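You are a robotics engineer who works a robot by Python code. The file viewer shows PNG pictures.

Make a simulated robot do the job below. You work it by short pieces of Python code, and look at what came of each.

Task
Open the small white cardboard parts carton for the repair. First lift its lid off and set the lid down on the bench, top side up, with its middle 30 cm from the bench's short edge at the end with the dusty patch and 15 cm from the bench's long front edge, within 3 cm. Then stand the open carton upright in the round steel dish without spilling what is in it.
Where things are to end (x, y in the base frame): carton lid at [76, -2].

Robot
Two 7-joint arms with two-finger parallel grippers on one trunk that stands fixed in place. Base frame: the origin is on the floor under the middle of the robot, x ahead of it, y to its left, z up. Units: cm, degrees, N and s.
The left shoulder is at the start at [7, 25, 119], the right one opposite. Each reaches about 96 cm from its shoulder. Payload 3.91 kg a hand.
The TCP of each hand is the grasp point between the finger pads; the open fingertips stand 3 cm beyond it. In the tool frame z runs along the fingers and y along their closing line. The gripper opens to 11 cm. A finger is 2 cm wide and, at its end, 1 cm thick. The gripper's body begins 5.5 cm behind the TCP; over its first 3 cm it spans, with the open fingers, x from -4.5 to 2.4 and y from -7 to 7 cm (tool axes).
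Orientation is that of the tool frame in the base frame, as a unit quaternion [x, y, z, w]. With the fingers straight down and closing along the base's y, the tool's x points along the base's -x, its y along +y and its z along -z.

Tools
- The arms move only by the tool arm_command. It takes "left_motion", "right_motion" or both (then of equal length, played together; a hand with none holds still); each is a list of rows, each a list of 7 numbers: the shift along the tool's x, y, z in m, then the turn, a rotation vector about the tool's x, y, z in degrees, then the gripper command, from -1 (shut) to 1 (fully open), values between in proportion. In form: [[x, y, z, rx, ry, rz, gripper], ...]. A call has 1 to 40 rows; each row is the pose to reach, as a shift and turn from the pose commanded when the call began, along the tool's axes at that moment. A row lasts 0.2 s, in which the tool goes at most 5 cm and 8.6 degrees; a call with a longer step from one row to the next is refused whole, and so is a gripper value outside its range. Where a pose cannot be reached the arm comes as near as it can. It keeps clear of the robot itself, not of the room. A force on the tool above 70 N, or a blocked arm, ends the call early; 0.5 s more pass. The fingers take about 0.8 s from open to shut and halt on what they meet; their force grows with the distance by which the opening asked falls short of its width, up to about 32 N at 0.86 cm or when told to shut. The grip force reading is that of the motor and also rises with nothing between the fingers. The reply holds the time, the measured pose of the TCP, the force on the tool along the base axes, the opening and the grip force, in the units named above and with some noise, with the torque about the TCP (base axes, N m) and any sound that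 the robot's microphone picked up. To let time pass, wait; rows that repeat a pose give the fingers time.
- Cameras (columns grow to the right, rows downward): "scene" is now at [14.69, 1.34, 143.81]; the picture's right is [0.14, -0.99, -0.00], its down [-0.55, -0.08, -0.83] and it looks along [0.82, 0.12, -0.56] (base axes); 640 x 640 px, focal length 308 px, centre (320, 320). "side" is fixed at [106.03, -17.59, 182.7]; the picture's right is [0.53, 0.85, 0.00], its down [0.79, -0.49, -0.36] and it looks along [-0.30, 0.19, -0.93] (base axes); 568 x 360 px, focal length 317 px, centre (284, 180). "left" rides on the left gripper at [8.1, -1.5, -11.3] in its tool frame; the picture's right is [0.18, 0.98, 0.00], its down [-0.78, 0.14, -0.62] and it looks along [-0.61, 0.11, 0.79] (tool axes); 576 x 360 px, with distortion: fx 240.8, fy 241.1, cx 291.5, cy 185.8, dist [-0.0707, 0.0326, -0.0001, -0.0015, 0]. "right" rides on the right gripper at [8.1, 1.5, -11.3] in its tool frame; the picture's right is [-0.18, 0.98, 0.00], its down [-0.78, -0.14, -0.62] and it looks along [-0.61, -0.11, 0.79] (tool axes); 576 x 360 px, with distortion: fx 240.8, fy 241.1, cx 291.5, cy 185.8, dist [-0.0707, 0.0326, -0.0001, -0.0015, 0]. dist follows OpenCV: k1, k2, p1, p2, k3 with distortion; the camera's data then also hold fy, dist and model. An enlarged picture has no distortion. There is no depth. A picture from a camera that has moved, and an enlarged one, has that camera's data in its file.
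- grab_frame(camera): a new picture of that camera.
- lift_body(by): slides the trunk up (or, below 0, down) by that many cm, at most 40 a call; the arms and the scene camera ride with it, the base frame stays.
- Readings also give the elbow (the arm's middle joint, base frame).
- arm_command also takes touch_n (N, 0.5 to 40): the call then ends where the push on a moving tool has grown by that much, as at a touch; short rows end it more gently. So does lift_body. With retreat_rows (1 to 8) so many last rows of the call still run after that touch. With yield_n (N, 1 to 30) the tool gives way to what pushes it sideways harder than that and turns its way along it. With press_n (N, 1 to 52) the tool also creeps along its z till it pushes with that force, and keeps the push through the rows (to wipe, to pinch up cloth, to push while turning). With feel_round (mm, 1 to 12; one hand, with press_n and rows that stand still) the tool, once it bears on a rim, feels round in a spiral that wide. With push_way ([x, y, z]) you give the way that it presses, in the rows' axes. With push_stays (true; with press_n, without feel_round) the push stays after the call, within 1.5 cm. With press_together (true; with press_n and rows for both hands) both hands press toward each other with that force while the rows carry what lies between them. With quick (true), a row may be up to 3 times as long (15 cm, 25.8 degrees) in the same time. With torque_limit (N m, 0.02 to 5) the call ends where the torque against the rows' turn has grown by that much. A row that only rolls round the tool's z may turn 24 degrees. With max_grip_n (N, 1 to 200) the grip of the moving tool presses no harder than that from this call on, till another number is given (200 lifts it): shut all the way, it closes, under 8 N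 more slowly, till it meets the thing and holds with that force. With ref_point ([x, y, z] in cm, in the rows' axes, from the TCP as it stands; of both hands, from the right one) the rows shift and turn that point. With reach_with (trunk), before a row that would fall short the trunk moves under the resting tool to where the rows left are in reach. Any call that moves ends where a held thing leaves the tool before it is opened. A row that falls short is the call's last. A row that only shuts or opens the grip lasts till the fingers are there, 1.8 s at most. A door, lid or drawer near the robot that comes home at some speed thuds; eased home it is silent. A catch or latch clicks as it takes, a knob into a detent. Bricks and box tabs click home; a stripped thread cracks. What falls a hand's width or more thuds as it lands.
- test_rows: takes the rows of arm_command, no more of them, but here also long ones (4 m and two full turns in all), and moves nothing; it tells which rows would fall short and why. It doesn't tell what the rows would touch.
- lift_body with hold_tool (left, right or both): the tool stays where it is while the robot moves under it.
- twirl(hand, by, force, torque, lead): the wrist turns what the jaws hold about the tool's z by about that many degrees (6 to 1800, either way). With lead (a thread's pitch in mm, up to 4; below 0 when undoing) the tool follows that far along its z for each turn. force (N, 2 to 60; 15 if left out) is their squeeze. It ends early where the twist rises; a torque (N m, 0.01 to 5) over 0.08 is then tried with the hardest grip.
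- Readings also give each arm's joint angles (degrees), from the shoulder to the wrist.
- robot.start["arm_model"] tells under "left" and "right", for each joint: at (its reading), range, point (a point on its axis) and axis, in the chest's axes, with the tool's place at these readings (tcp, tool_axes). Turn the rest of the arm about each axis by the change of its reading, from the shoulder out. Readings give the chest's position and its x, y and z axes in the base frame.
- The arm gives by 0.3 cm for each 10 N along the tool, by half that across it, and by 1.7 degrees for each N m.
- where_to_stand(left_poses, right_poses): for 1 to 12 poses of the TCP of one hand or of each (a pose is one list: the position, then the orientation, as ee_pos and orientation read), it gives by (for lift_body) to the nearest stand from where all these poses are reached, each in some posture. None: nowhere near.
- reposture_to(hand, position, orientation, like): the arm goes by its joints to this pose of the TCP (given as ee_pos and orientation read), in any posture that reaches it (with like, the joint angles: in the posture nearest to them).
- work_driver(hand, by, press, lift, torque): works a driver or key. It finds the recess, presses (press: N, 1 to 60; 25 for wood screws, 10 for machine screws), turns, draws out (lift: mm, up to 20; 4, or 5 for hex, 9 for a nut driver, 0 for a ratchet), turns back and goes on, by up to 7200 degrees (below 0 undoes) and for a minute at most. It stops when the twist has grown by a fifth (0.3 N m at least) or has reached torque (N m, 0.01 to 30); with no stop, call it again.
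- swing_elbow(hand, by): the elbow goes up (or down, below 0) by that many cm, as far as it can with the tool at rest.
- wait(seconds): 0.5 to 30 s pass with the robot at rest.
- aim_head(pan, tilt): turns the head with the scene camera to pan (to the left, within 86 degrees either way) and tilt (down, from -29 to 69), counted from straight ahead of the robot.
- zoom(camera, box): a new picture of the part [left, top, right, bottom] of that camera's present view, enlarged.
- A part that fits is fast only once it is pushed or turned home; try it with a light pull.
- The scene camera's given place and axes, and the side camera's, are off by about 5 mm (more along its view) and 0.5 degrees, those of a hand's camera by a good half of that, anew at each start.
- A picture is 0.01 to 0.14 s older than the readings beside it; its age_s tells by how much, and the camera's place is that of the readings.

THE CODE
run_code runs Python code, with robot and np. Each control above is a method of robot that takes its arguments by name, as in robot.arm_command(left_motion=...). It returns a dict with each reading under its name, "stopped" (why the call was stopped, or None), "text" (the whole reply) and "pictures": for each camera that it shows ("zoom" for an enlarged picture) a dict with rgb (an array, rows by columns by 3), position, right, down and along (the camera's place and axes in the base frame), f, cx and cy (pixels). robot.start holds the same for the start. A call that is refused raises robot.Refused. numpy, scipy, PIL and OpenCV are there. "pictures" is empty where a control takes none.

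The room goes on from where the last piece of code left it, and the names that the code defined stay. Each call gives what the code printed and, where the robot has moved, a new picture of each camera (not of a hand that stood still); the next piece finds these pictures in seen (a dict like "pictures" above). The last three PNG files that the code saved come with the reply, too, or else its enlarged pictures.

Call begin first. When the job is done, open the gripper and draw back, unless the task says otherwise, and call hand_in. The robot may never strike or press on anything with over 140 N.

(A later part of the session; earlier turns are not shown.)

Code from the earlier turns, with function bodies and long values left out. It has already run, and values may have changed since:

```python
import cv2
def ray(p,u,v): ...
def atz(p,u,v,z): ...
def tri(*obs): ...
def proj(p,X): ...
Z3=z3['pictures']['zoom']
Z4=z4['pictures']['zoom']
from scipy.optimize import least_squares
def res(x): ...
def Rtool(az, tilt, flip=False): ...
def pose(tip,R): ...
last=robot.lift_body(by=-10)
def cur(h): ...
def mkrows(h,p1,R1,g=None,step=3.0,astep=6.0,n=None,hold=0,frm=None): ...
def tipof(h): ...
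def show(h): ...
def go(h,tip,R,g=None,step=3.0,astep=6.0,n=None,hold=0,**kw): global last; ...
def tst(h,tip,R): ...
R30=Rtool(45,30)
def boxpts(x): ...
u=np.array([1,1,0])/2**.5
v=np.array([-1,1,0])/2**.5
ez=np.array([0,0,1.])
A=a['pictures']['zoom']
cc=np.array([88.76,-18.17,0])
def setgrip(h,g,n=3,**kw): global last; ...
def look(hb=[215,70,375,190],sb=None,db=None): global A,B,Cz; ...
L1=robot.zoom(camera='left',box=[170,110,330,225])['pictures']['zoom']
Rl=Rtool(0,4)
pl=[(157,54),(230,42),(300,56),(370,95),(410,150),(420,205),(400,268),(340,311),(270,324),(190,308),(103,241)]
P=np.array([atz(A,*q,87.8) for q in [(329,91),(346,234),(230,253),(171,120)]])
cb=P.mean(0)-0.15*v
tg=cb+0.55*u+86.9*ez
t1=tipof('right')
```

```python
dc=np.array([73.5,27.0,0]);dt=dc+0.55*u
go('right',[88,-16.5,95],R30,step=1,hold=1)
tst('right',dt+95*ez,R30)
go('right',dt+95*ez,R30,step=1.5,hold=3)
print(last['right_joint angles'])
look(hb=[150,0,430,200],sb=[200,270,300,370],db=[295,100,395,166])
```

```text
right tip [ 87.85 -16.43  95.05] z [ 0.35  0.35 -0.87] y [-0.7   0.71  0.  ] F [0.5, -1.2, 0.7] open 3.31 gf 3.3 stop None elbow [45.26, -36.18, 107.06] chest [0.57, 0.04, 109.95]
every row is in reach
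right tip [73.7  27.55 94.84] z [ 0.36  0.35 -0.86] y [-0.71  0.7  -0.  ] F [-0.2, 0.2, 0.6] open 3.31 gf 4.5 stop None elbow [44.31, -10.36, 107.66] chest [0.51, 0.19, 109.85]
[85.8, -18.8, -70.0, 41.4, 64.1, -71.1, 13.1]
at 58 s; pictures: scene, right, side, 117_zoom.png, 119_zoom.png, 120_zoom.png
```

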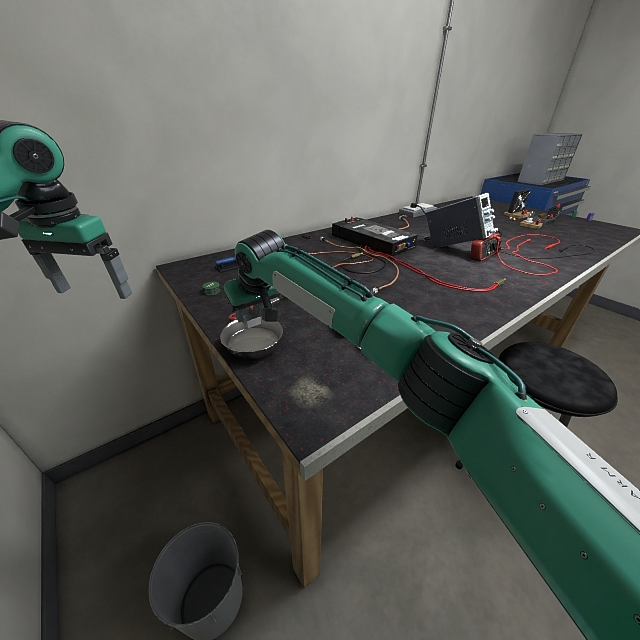

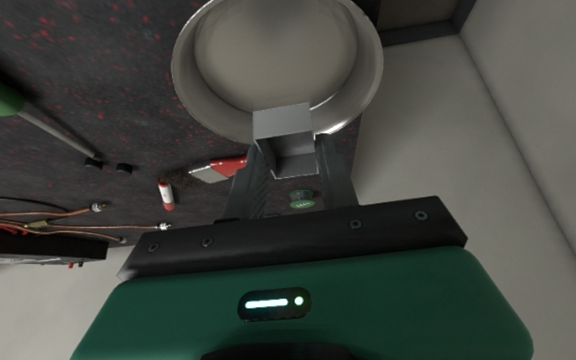

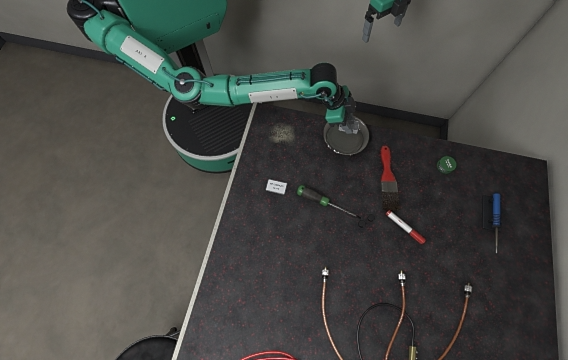

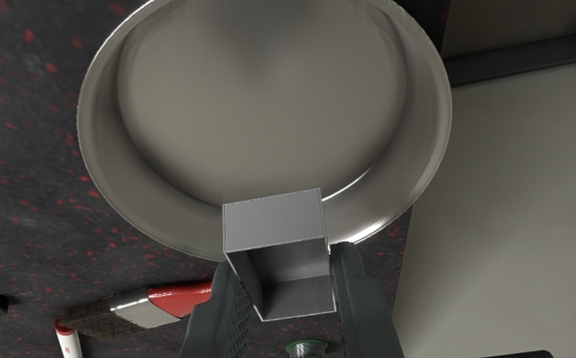

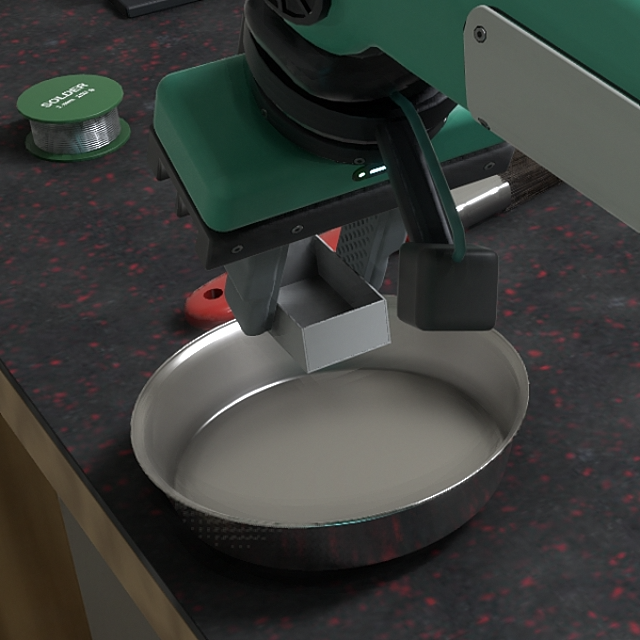

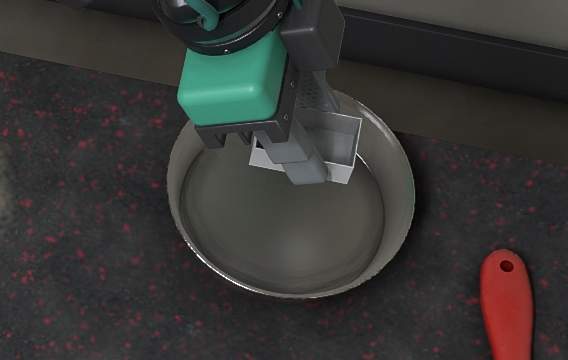

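```python
pr=[(146,0),(100,48),(77,120),(100,190),(160,241),(215,259),(370,235),(425,183),(452,110),(435,45),(393,0)]
def res(x):
    return [np.linalg.norm(atz(A,*p,x[2])[:2]-x[:2])-x[3] for p in pr]+[np.linalg.norm(atz(L1,*p,x[2])[:2]-x[:2])-x[3] for p in pl]
r=least_squares(res,[73,27,90,7.5]);print(r.x,np.abs(r.fun).max())
dc=np.array([*r.x[:2],0]);assert np.linalg.norm(dc[:2]-[73.5,27])<1.5
dt=dc+0.55*u
go('right',dt+88.6*ez,R30,step=0.5,hold=2,touch_n=4)
print(last['right_joint angles'])
look(hb=[150,0,430,200],sb=[200,280,300,380],db=[295,100,395,166])
```

```text
[73.75 27.11 89.76  7.56] 0.37016795351064324
right tip [74.24 27.42 88.64] z [ 0.35  0.35 -0.87] y [-0.71  0.7  -0.  ] F [0.5, -0.3, -0.7] open 3.31 gf 3.5 stop None elbow [43.85, -10.27, 104.82] chest [0.51, 0.19, 109.83]
[81.5, -19.0, -73.0, 39.3, 63.4, -66.3, 11.9]
at 62 s; pictures: scene, right, side, 123_zoom.png, 125_zoom.png, 126_zoom.png
```

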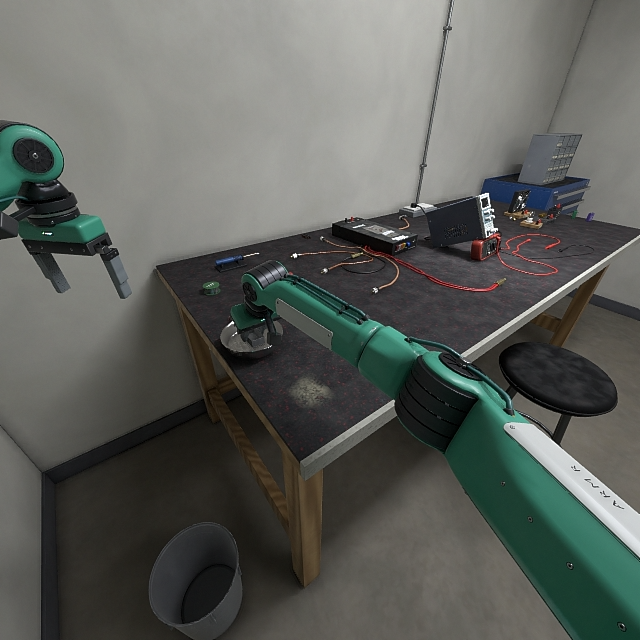

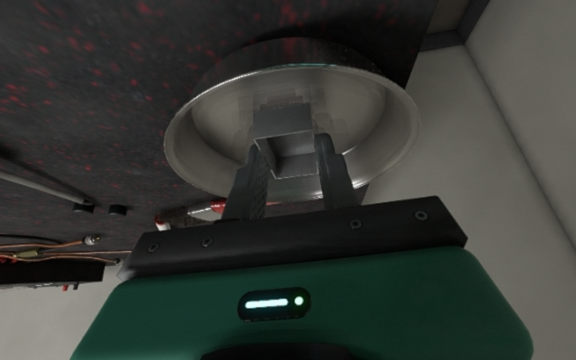

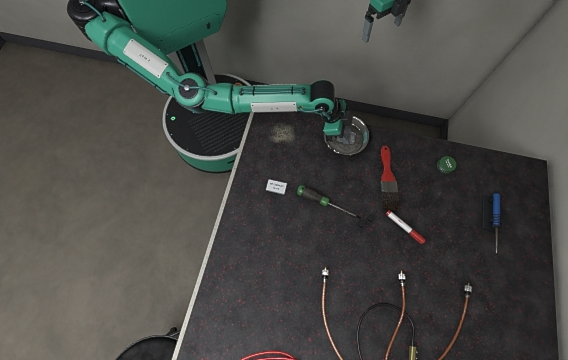

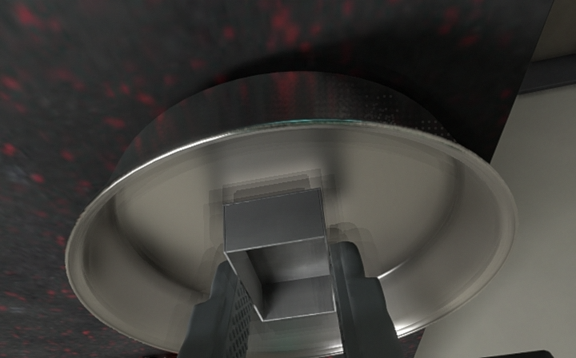

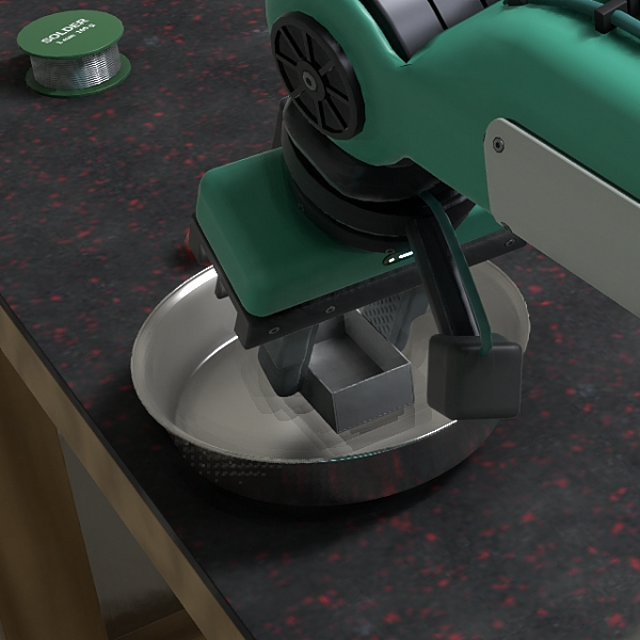

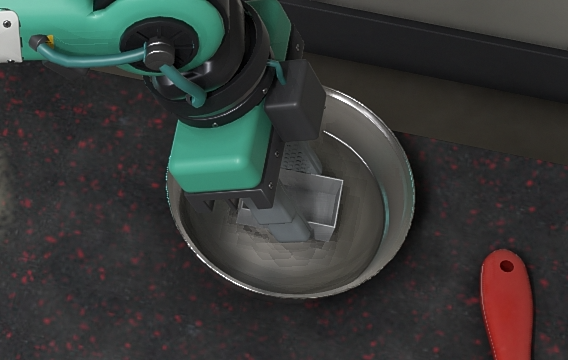

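```python
t=tipof('right')
go('right',[t[0],t[1],86.85],R30,step=0.08,hold=1,touch_n=2)
look(sb=[215,300,290,375],db=[315,112,381,158])
```

```text
right tip [74.17 27.34 88.31] z [ 0.35  0.35 -0.87] y [-0.71  0.71 -0.  ] F [-0.6, -0.3, 1.5] open 3.31 gf 4.6 stop stopped in row 6 (right hand): the force on the tool changed by as much as was asked; the commanded pose now lies on the row's line, as far along as the tool got elbow [44.05, -10.59, 104.74] chest [0.48, 0.19, 109.83]
at 63 s; pictures: scene, right, side, 129_zoom.png, 131_zoom.png, 132_zoom.png
```

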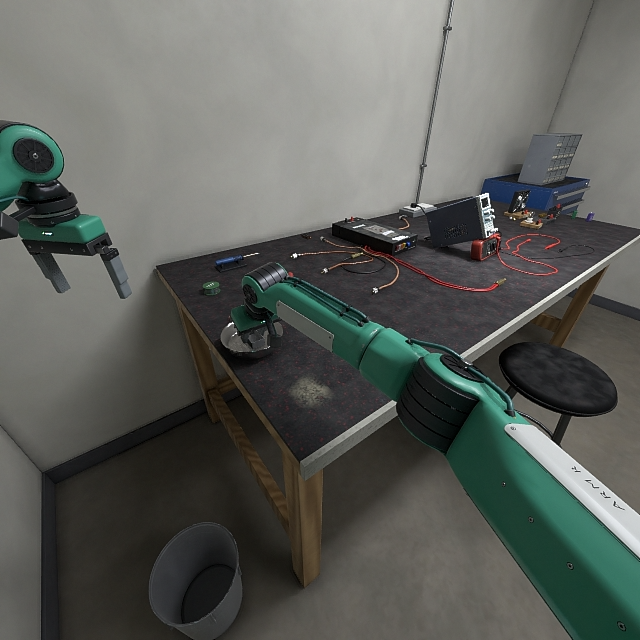

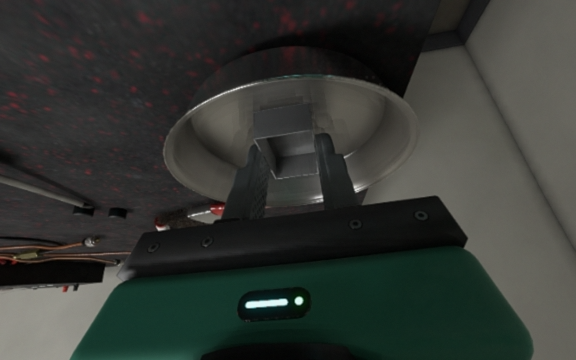

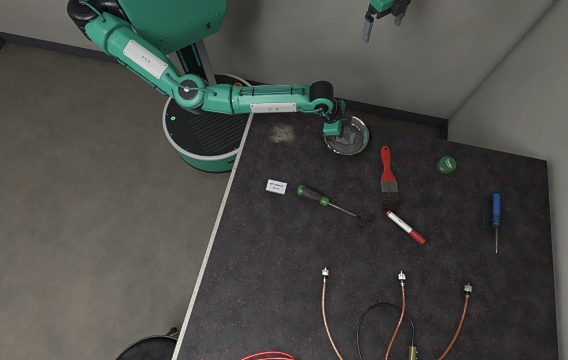

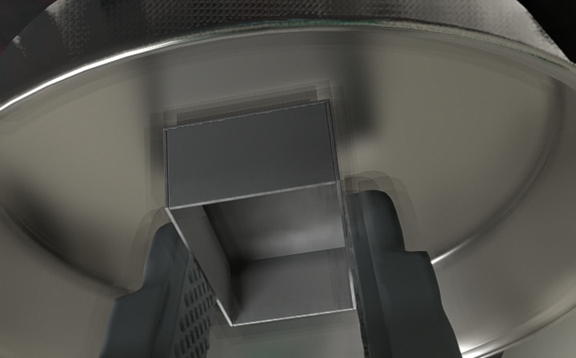

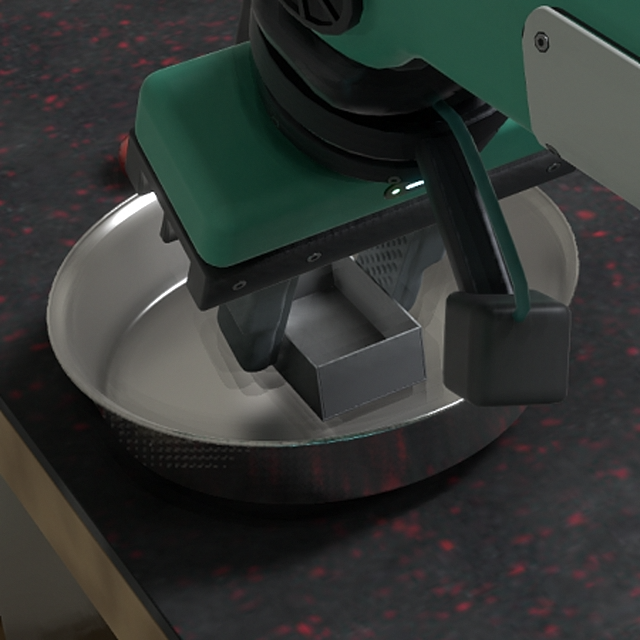

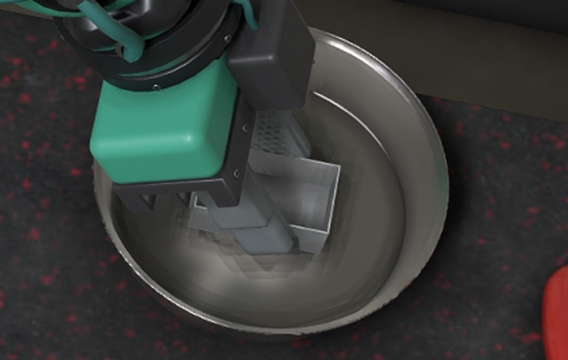

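```python
last=robot.wait(seconds=1.5);show('right');print(last['right_wrist_torque'])
t=tipof('right')
go('right',t-0.3*ez,R30,step=0.06,hold=1,touch_n=3)
last=robot.wait(seconds=1.5);show('right');print(last['right_wrist_torque'])
look(sb=[215,300,290,375],db=[315,112,381,158])
```

```text
right tip [74.21 27.35 88.31] z [ 0.35  0.35 -0.87] y [-0.71  0.71 -0.  ] F [-0.4, 0.8, 1.3] open 3.31 gf 4.6 stop None elbow [43.87, -10.66, 104.59] chest [0.49, 0.19, 109.83]
[-0.05, -0.01, 0.03]
right tip [74.23 27.46 88.21] z [ 0.35  0.35 -0.87] y [-0.71  0.71 -0.  ] F [0.0, -0.3, 1.5] open 3.31 gf 4.2 stop stopped in row 6 (right hand): the force on the tool changed by as much as was asked; the commanded pose now lies on the row's line, as far along as the tool got elbow [44.12, -10.56, 104.37] chest [0.49, 0.19, 109.83]
right tip [74.33 27.38 88.14] z [ 0.35  0.35 -0.87] y [-0.71  0.71 -0.  ] F [-0.4, 0.7, 0.2] open 3.31 gf 4.3 stop None elbow [44.12, -10.56, 104.37] chest [0.49, 0.19, 109.83]
[0.0, -0.01, 0.01]
at 68 s; pictures: scene, side, 137_zoom.png, 139_zoom.png, 140_zoom.png
```

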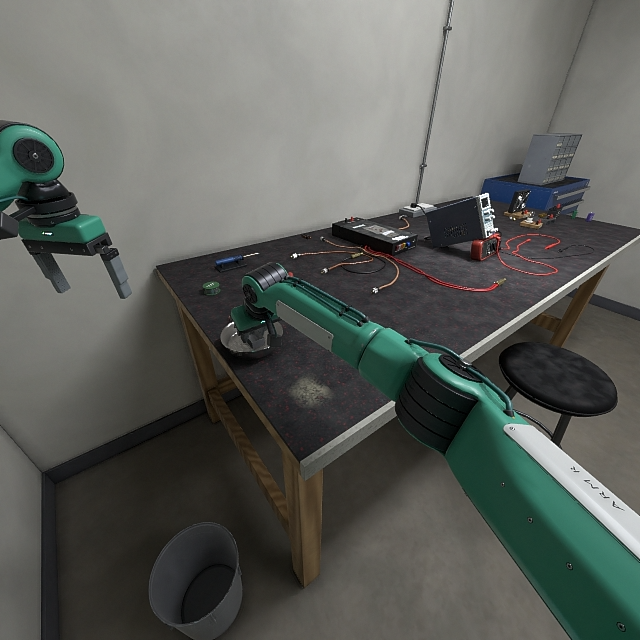

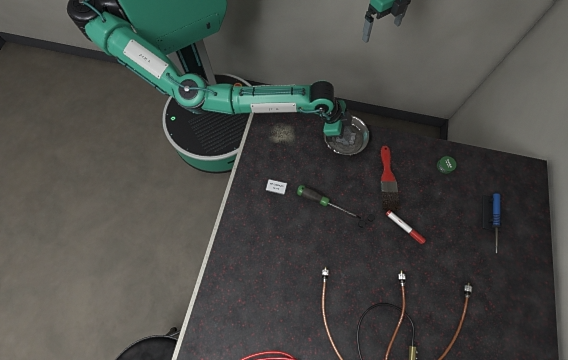

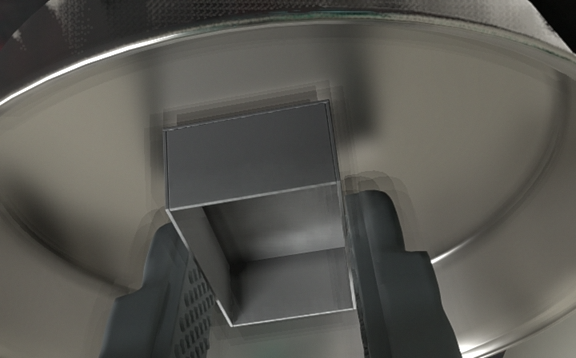

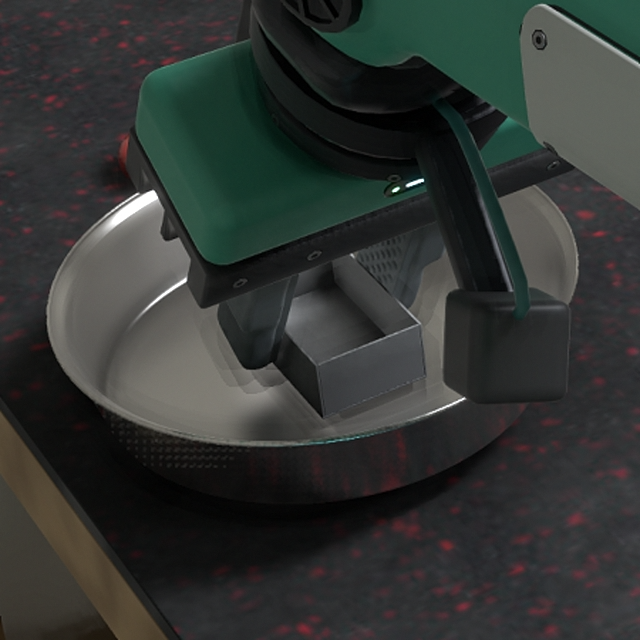

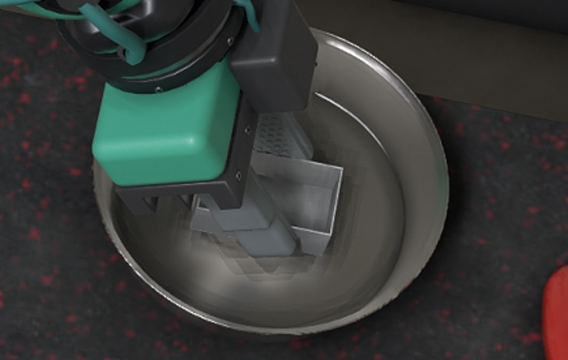

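```python
def fitc(P,pts,z):
    r=least_squares(lambda x:[np.linalg.norm(atz(P,*p,z)[:2]-x[:2])-x[2] for p in pts],[73,27,7]);return r.x
fl=[(143,190),(200,248),(290,268),(330,260),(360,240),(393,190),(387,130)]
for zr in (89.8,90.3):
    cr=fitc(L1,pl,zr)
    r=least_squares(lambda x:[np.linalg.norm(atz(L1,*p,x[0])[:2]-cr[:2])-x[1] for p in fl],[86.5,6]);print('L1 rim',zr,cr,'floor z,r',r.x,np.abs(r.fun).max())
fs=[(175,370),(200,312),(235,281),(270,265),(350,250),(430,270),(482,325)]
fd=[(341,205),(360,168),(408,152),(440,163),(455,175),(474,215)]
r=least_squares(lambda x:[np.linalg.norm(atz(Z3,*p,x[2])[:2]-x[:2])-x[3] for p in fs]+[np.linalg.norm(atz(Z4,*p,x[2])[:2]-x[:2])-x[3] for p in fd],[73,27,86,6]);print('scene+side floor (reads ~0.5 low)',r.x,np.abs(r.fun).max())
fa=[(20,215),(70,262),(110,290),(435,262),(500,225),(548,160)]
r=least_squares(lambda x:[np.linalg.norm(atz(A,*p,x[0])[:2]-dc[:2])-x[1] for p in fa],[86.5,6]);print('right cam',r.x,r.fun)
```

```text
L1 rim 89.8 [73.88 26.96  7.69] floor z,r [86.82  6.41] 0.1338773783482745
L1 rim 90.3 [73.5  27.03  7.55] floor z,r [87.38  6.29] 0.13143168759986512
scene+side floor (reads ~0.5 low) [72.8  27.24 86.67  6.4 ] 0.3000908188555407
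right cam [87.28  5.97] [-0.12 -0.19  0.13 -0.13  0.16  0.15]
at 68 s; pictures: none, as the robot has not moved
```

```python
setgrip('right',-0.05,n=5)
t=tipof('right')
go('right',t+3*ez,R30,step=0.5)
go('right',t+10*ez-1*u,R30,step=1.5,hold=1)
look(hb=[150,0,430,200],sb=[205,290,295,380],db=[315,112,381,158])
```

```text
right tip [74.3  27.38 88.1 ] z [ 0.35  0.35 -0.87] y [-0.71  0.71 -0.  ] F [1.0, 0.8, -0.1] open 5.19 gf 0.1 stop None elbow [44.12, -10.56, 104.37] chest [0.51, 0.19, 109.83]
right tip [74.2 27.2 91.4] z [ 0.35  0.35 -0.87] y [-0.71  0.71 -0.  ] F [0.0, -0.2, 0.3] open 5.19 gf 0.1 stop None elbow [44.01, -10.47, 105.82] chest [0.5, 0.19, 109.83]
right tip [73.42 26.75 97.86] z [ 0.35  0.36 -0.86] y [-0.71  0.71  0.01] F [0.9, 0.4, 0.6] open 5.19 gf 0.1 stop None elbow [44.6, -10.76, 109.06] chest [0.51, 0.19, 109.83]
at 72 s; pictures: scene, right, side, 145_zoom.png, 147_zoom.png, 148_zoom.png
```

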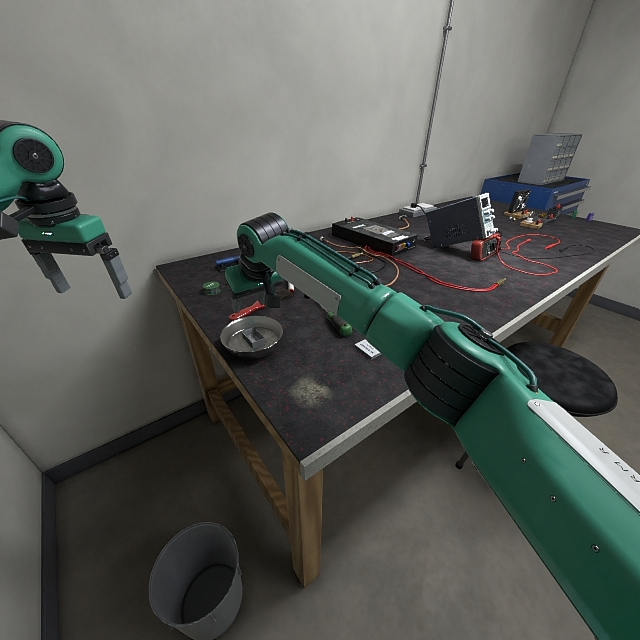

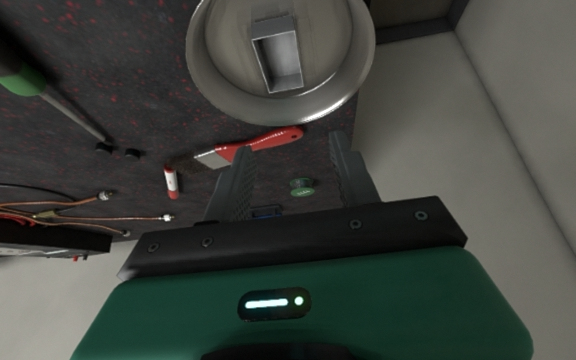

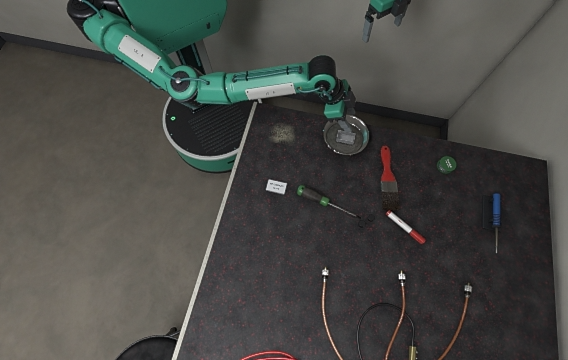

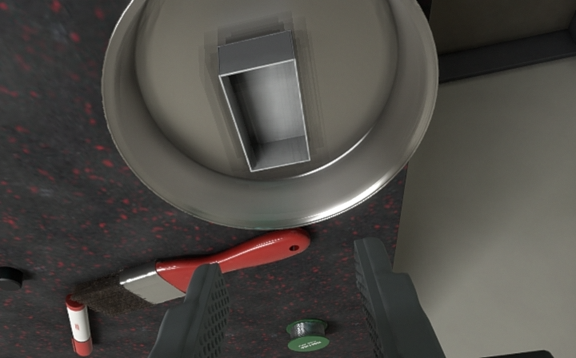

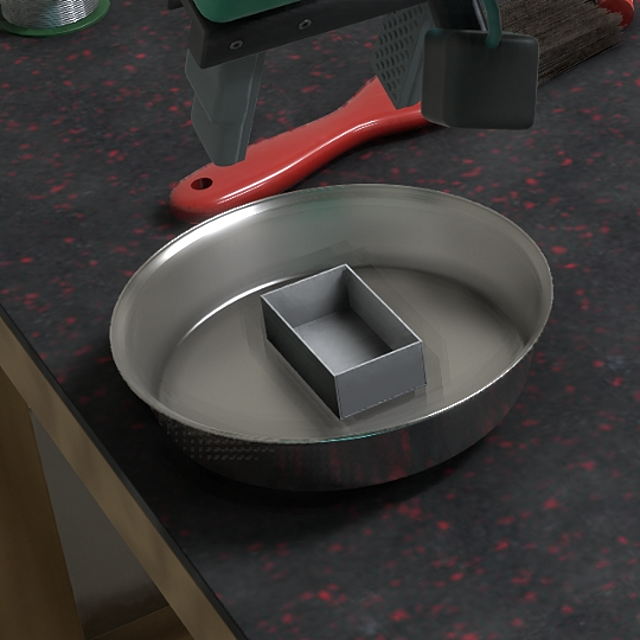

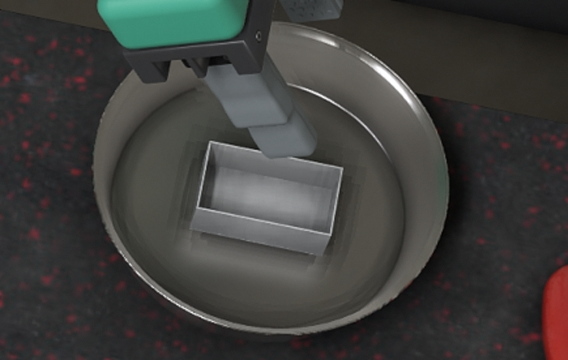

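```python
go('right',[69,8,103],R30,g=1.0,step=3)
go('right',[64,-27,106],Rtool(20,20),step=3,hold=1)
last=robot.wait(seconds=1)
F1=robot.zoom(camera='side',box=[215,90,425,270])['pictures']['zoom']
F2=robot.zoom(camera='scene',box=[205,270,455,490])['pictures']['zoom']
F3=robot.zoom(camera='side',box=[225,95,335,205])['pictures']['zoom']
g=F3['rgb'].min(axis=2)>170
n,lab,st,cen=cv2.connectedComponentsWithStats(g.astype(np.uint8))
q=proj(F3,[75.5,-1.8,86.8]);k=1+int(np.argmin([np.linalg.norm(cen[i]-q)+(1e3 if st[i,4]<300 else 0) for i in range(1,n)]))
lid=atz(F3,*cen[k],86.8);cor=atz(Z4,85,80,86.0)
print('lid (side cam)',lid,'from short edge',(lid-cor)@(-v),'from front edge',(lid-cor)@u)
```

```text
right tip [ 69.36   7.74 102.82] z [ 0.36  0.36 -0.86] y [-0.71  0.71  0.  ] F [1.0, -0.6, 0.1] open 10.98 gf 0.0 stop None elbow [46.41, -31.21, 107.62] chest [0.39, 0.28, 109.58]
right tip [ 63.76 -26.9  106.02] z [ 0.33  0.12 -0.94] y [-0.34  0.94  0.  ] F [0.4, -0.7, 0.3] open 10.98 gf 0.1 stop None elbow [34.98, -53.63, 108.59] chest [0.37, 0.05, 110.01]
lid (side cam) [75.34 -1.46 86.8 ] from short edge 30.018295524638162 from front edge 15.594632671835022
at 80 s; pictures: scene, right, side, 153_zoom.png, 154_zoom.png, 155_zoom.png
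```

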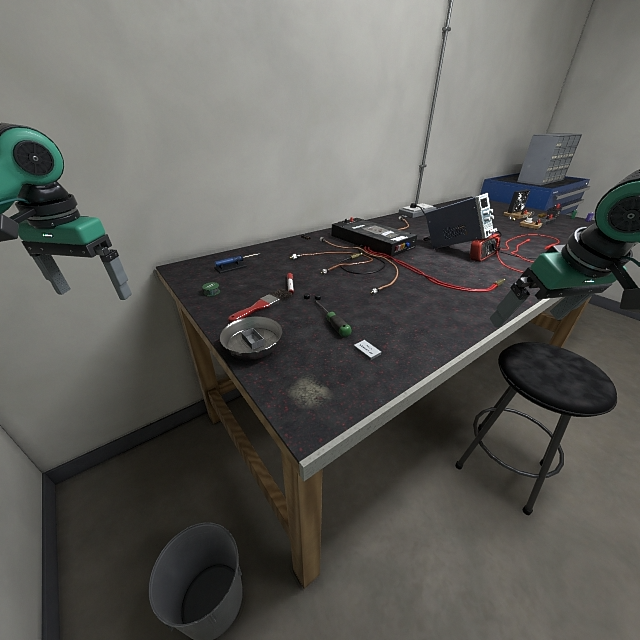

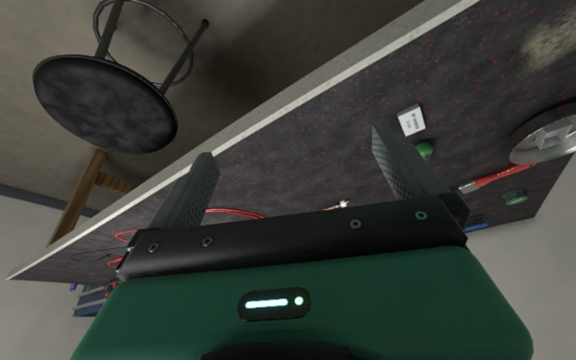

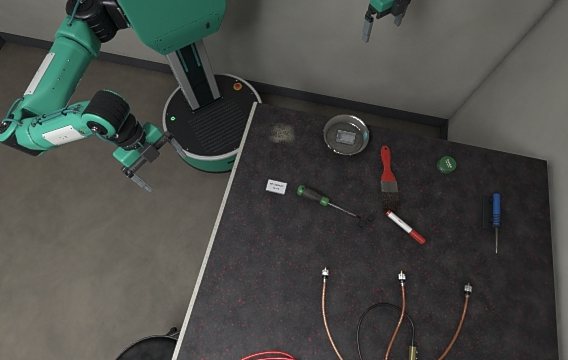

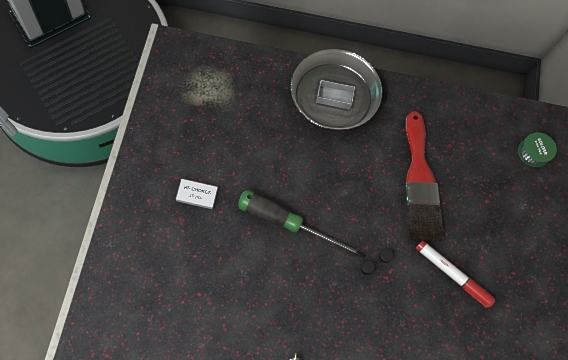

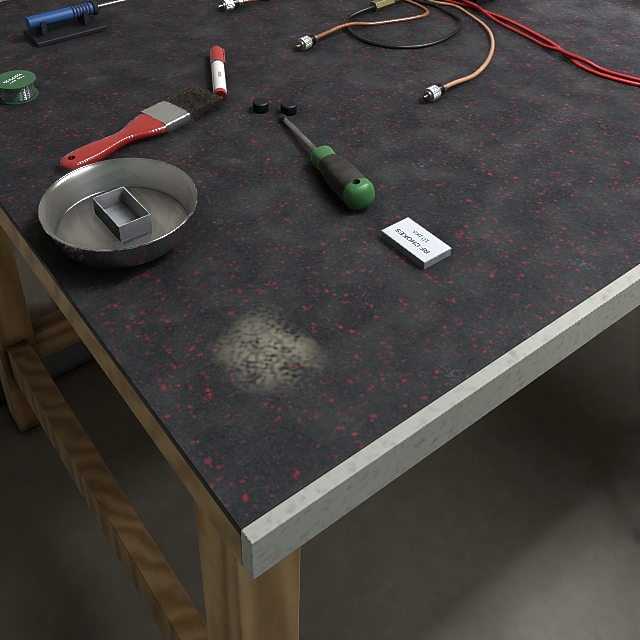

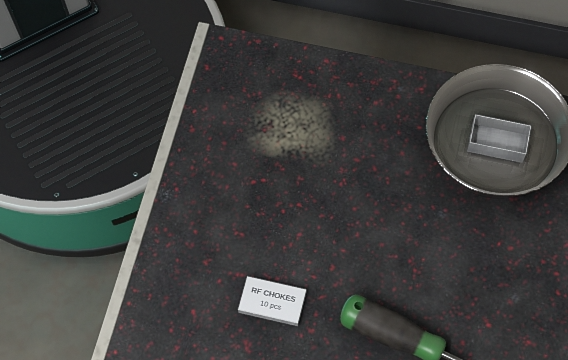

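Request:
hand_in()

```text
Handed in.
```

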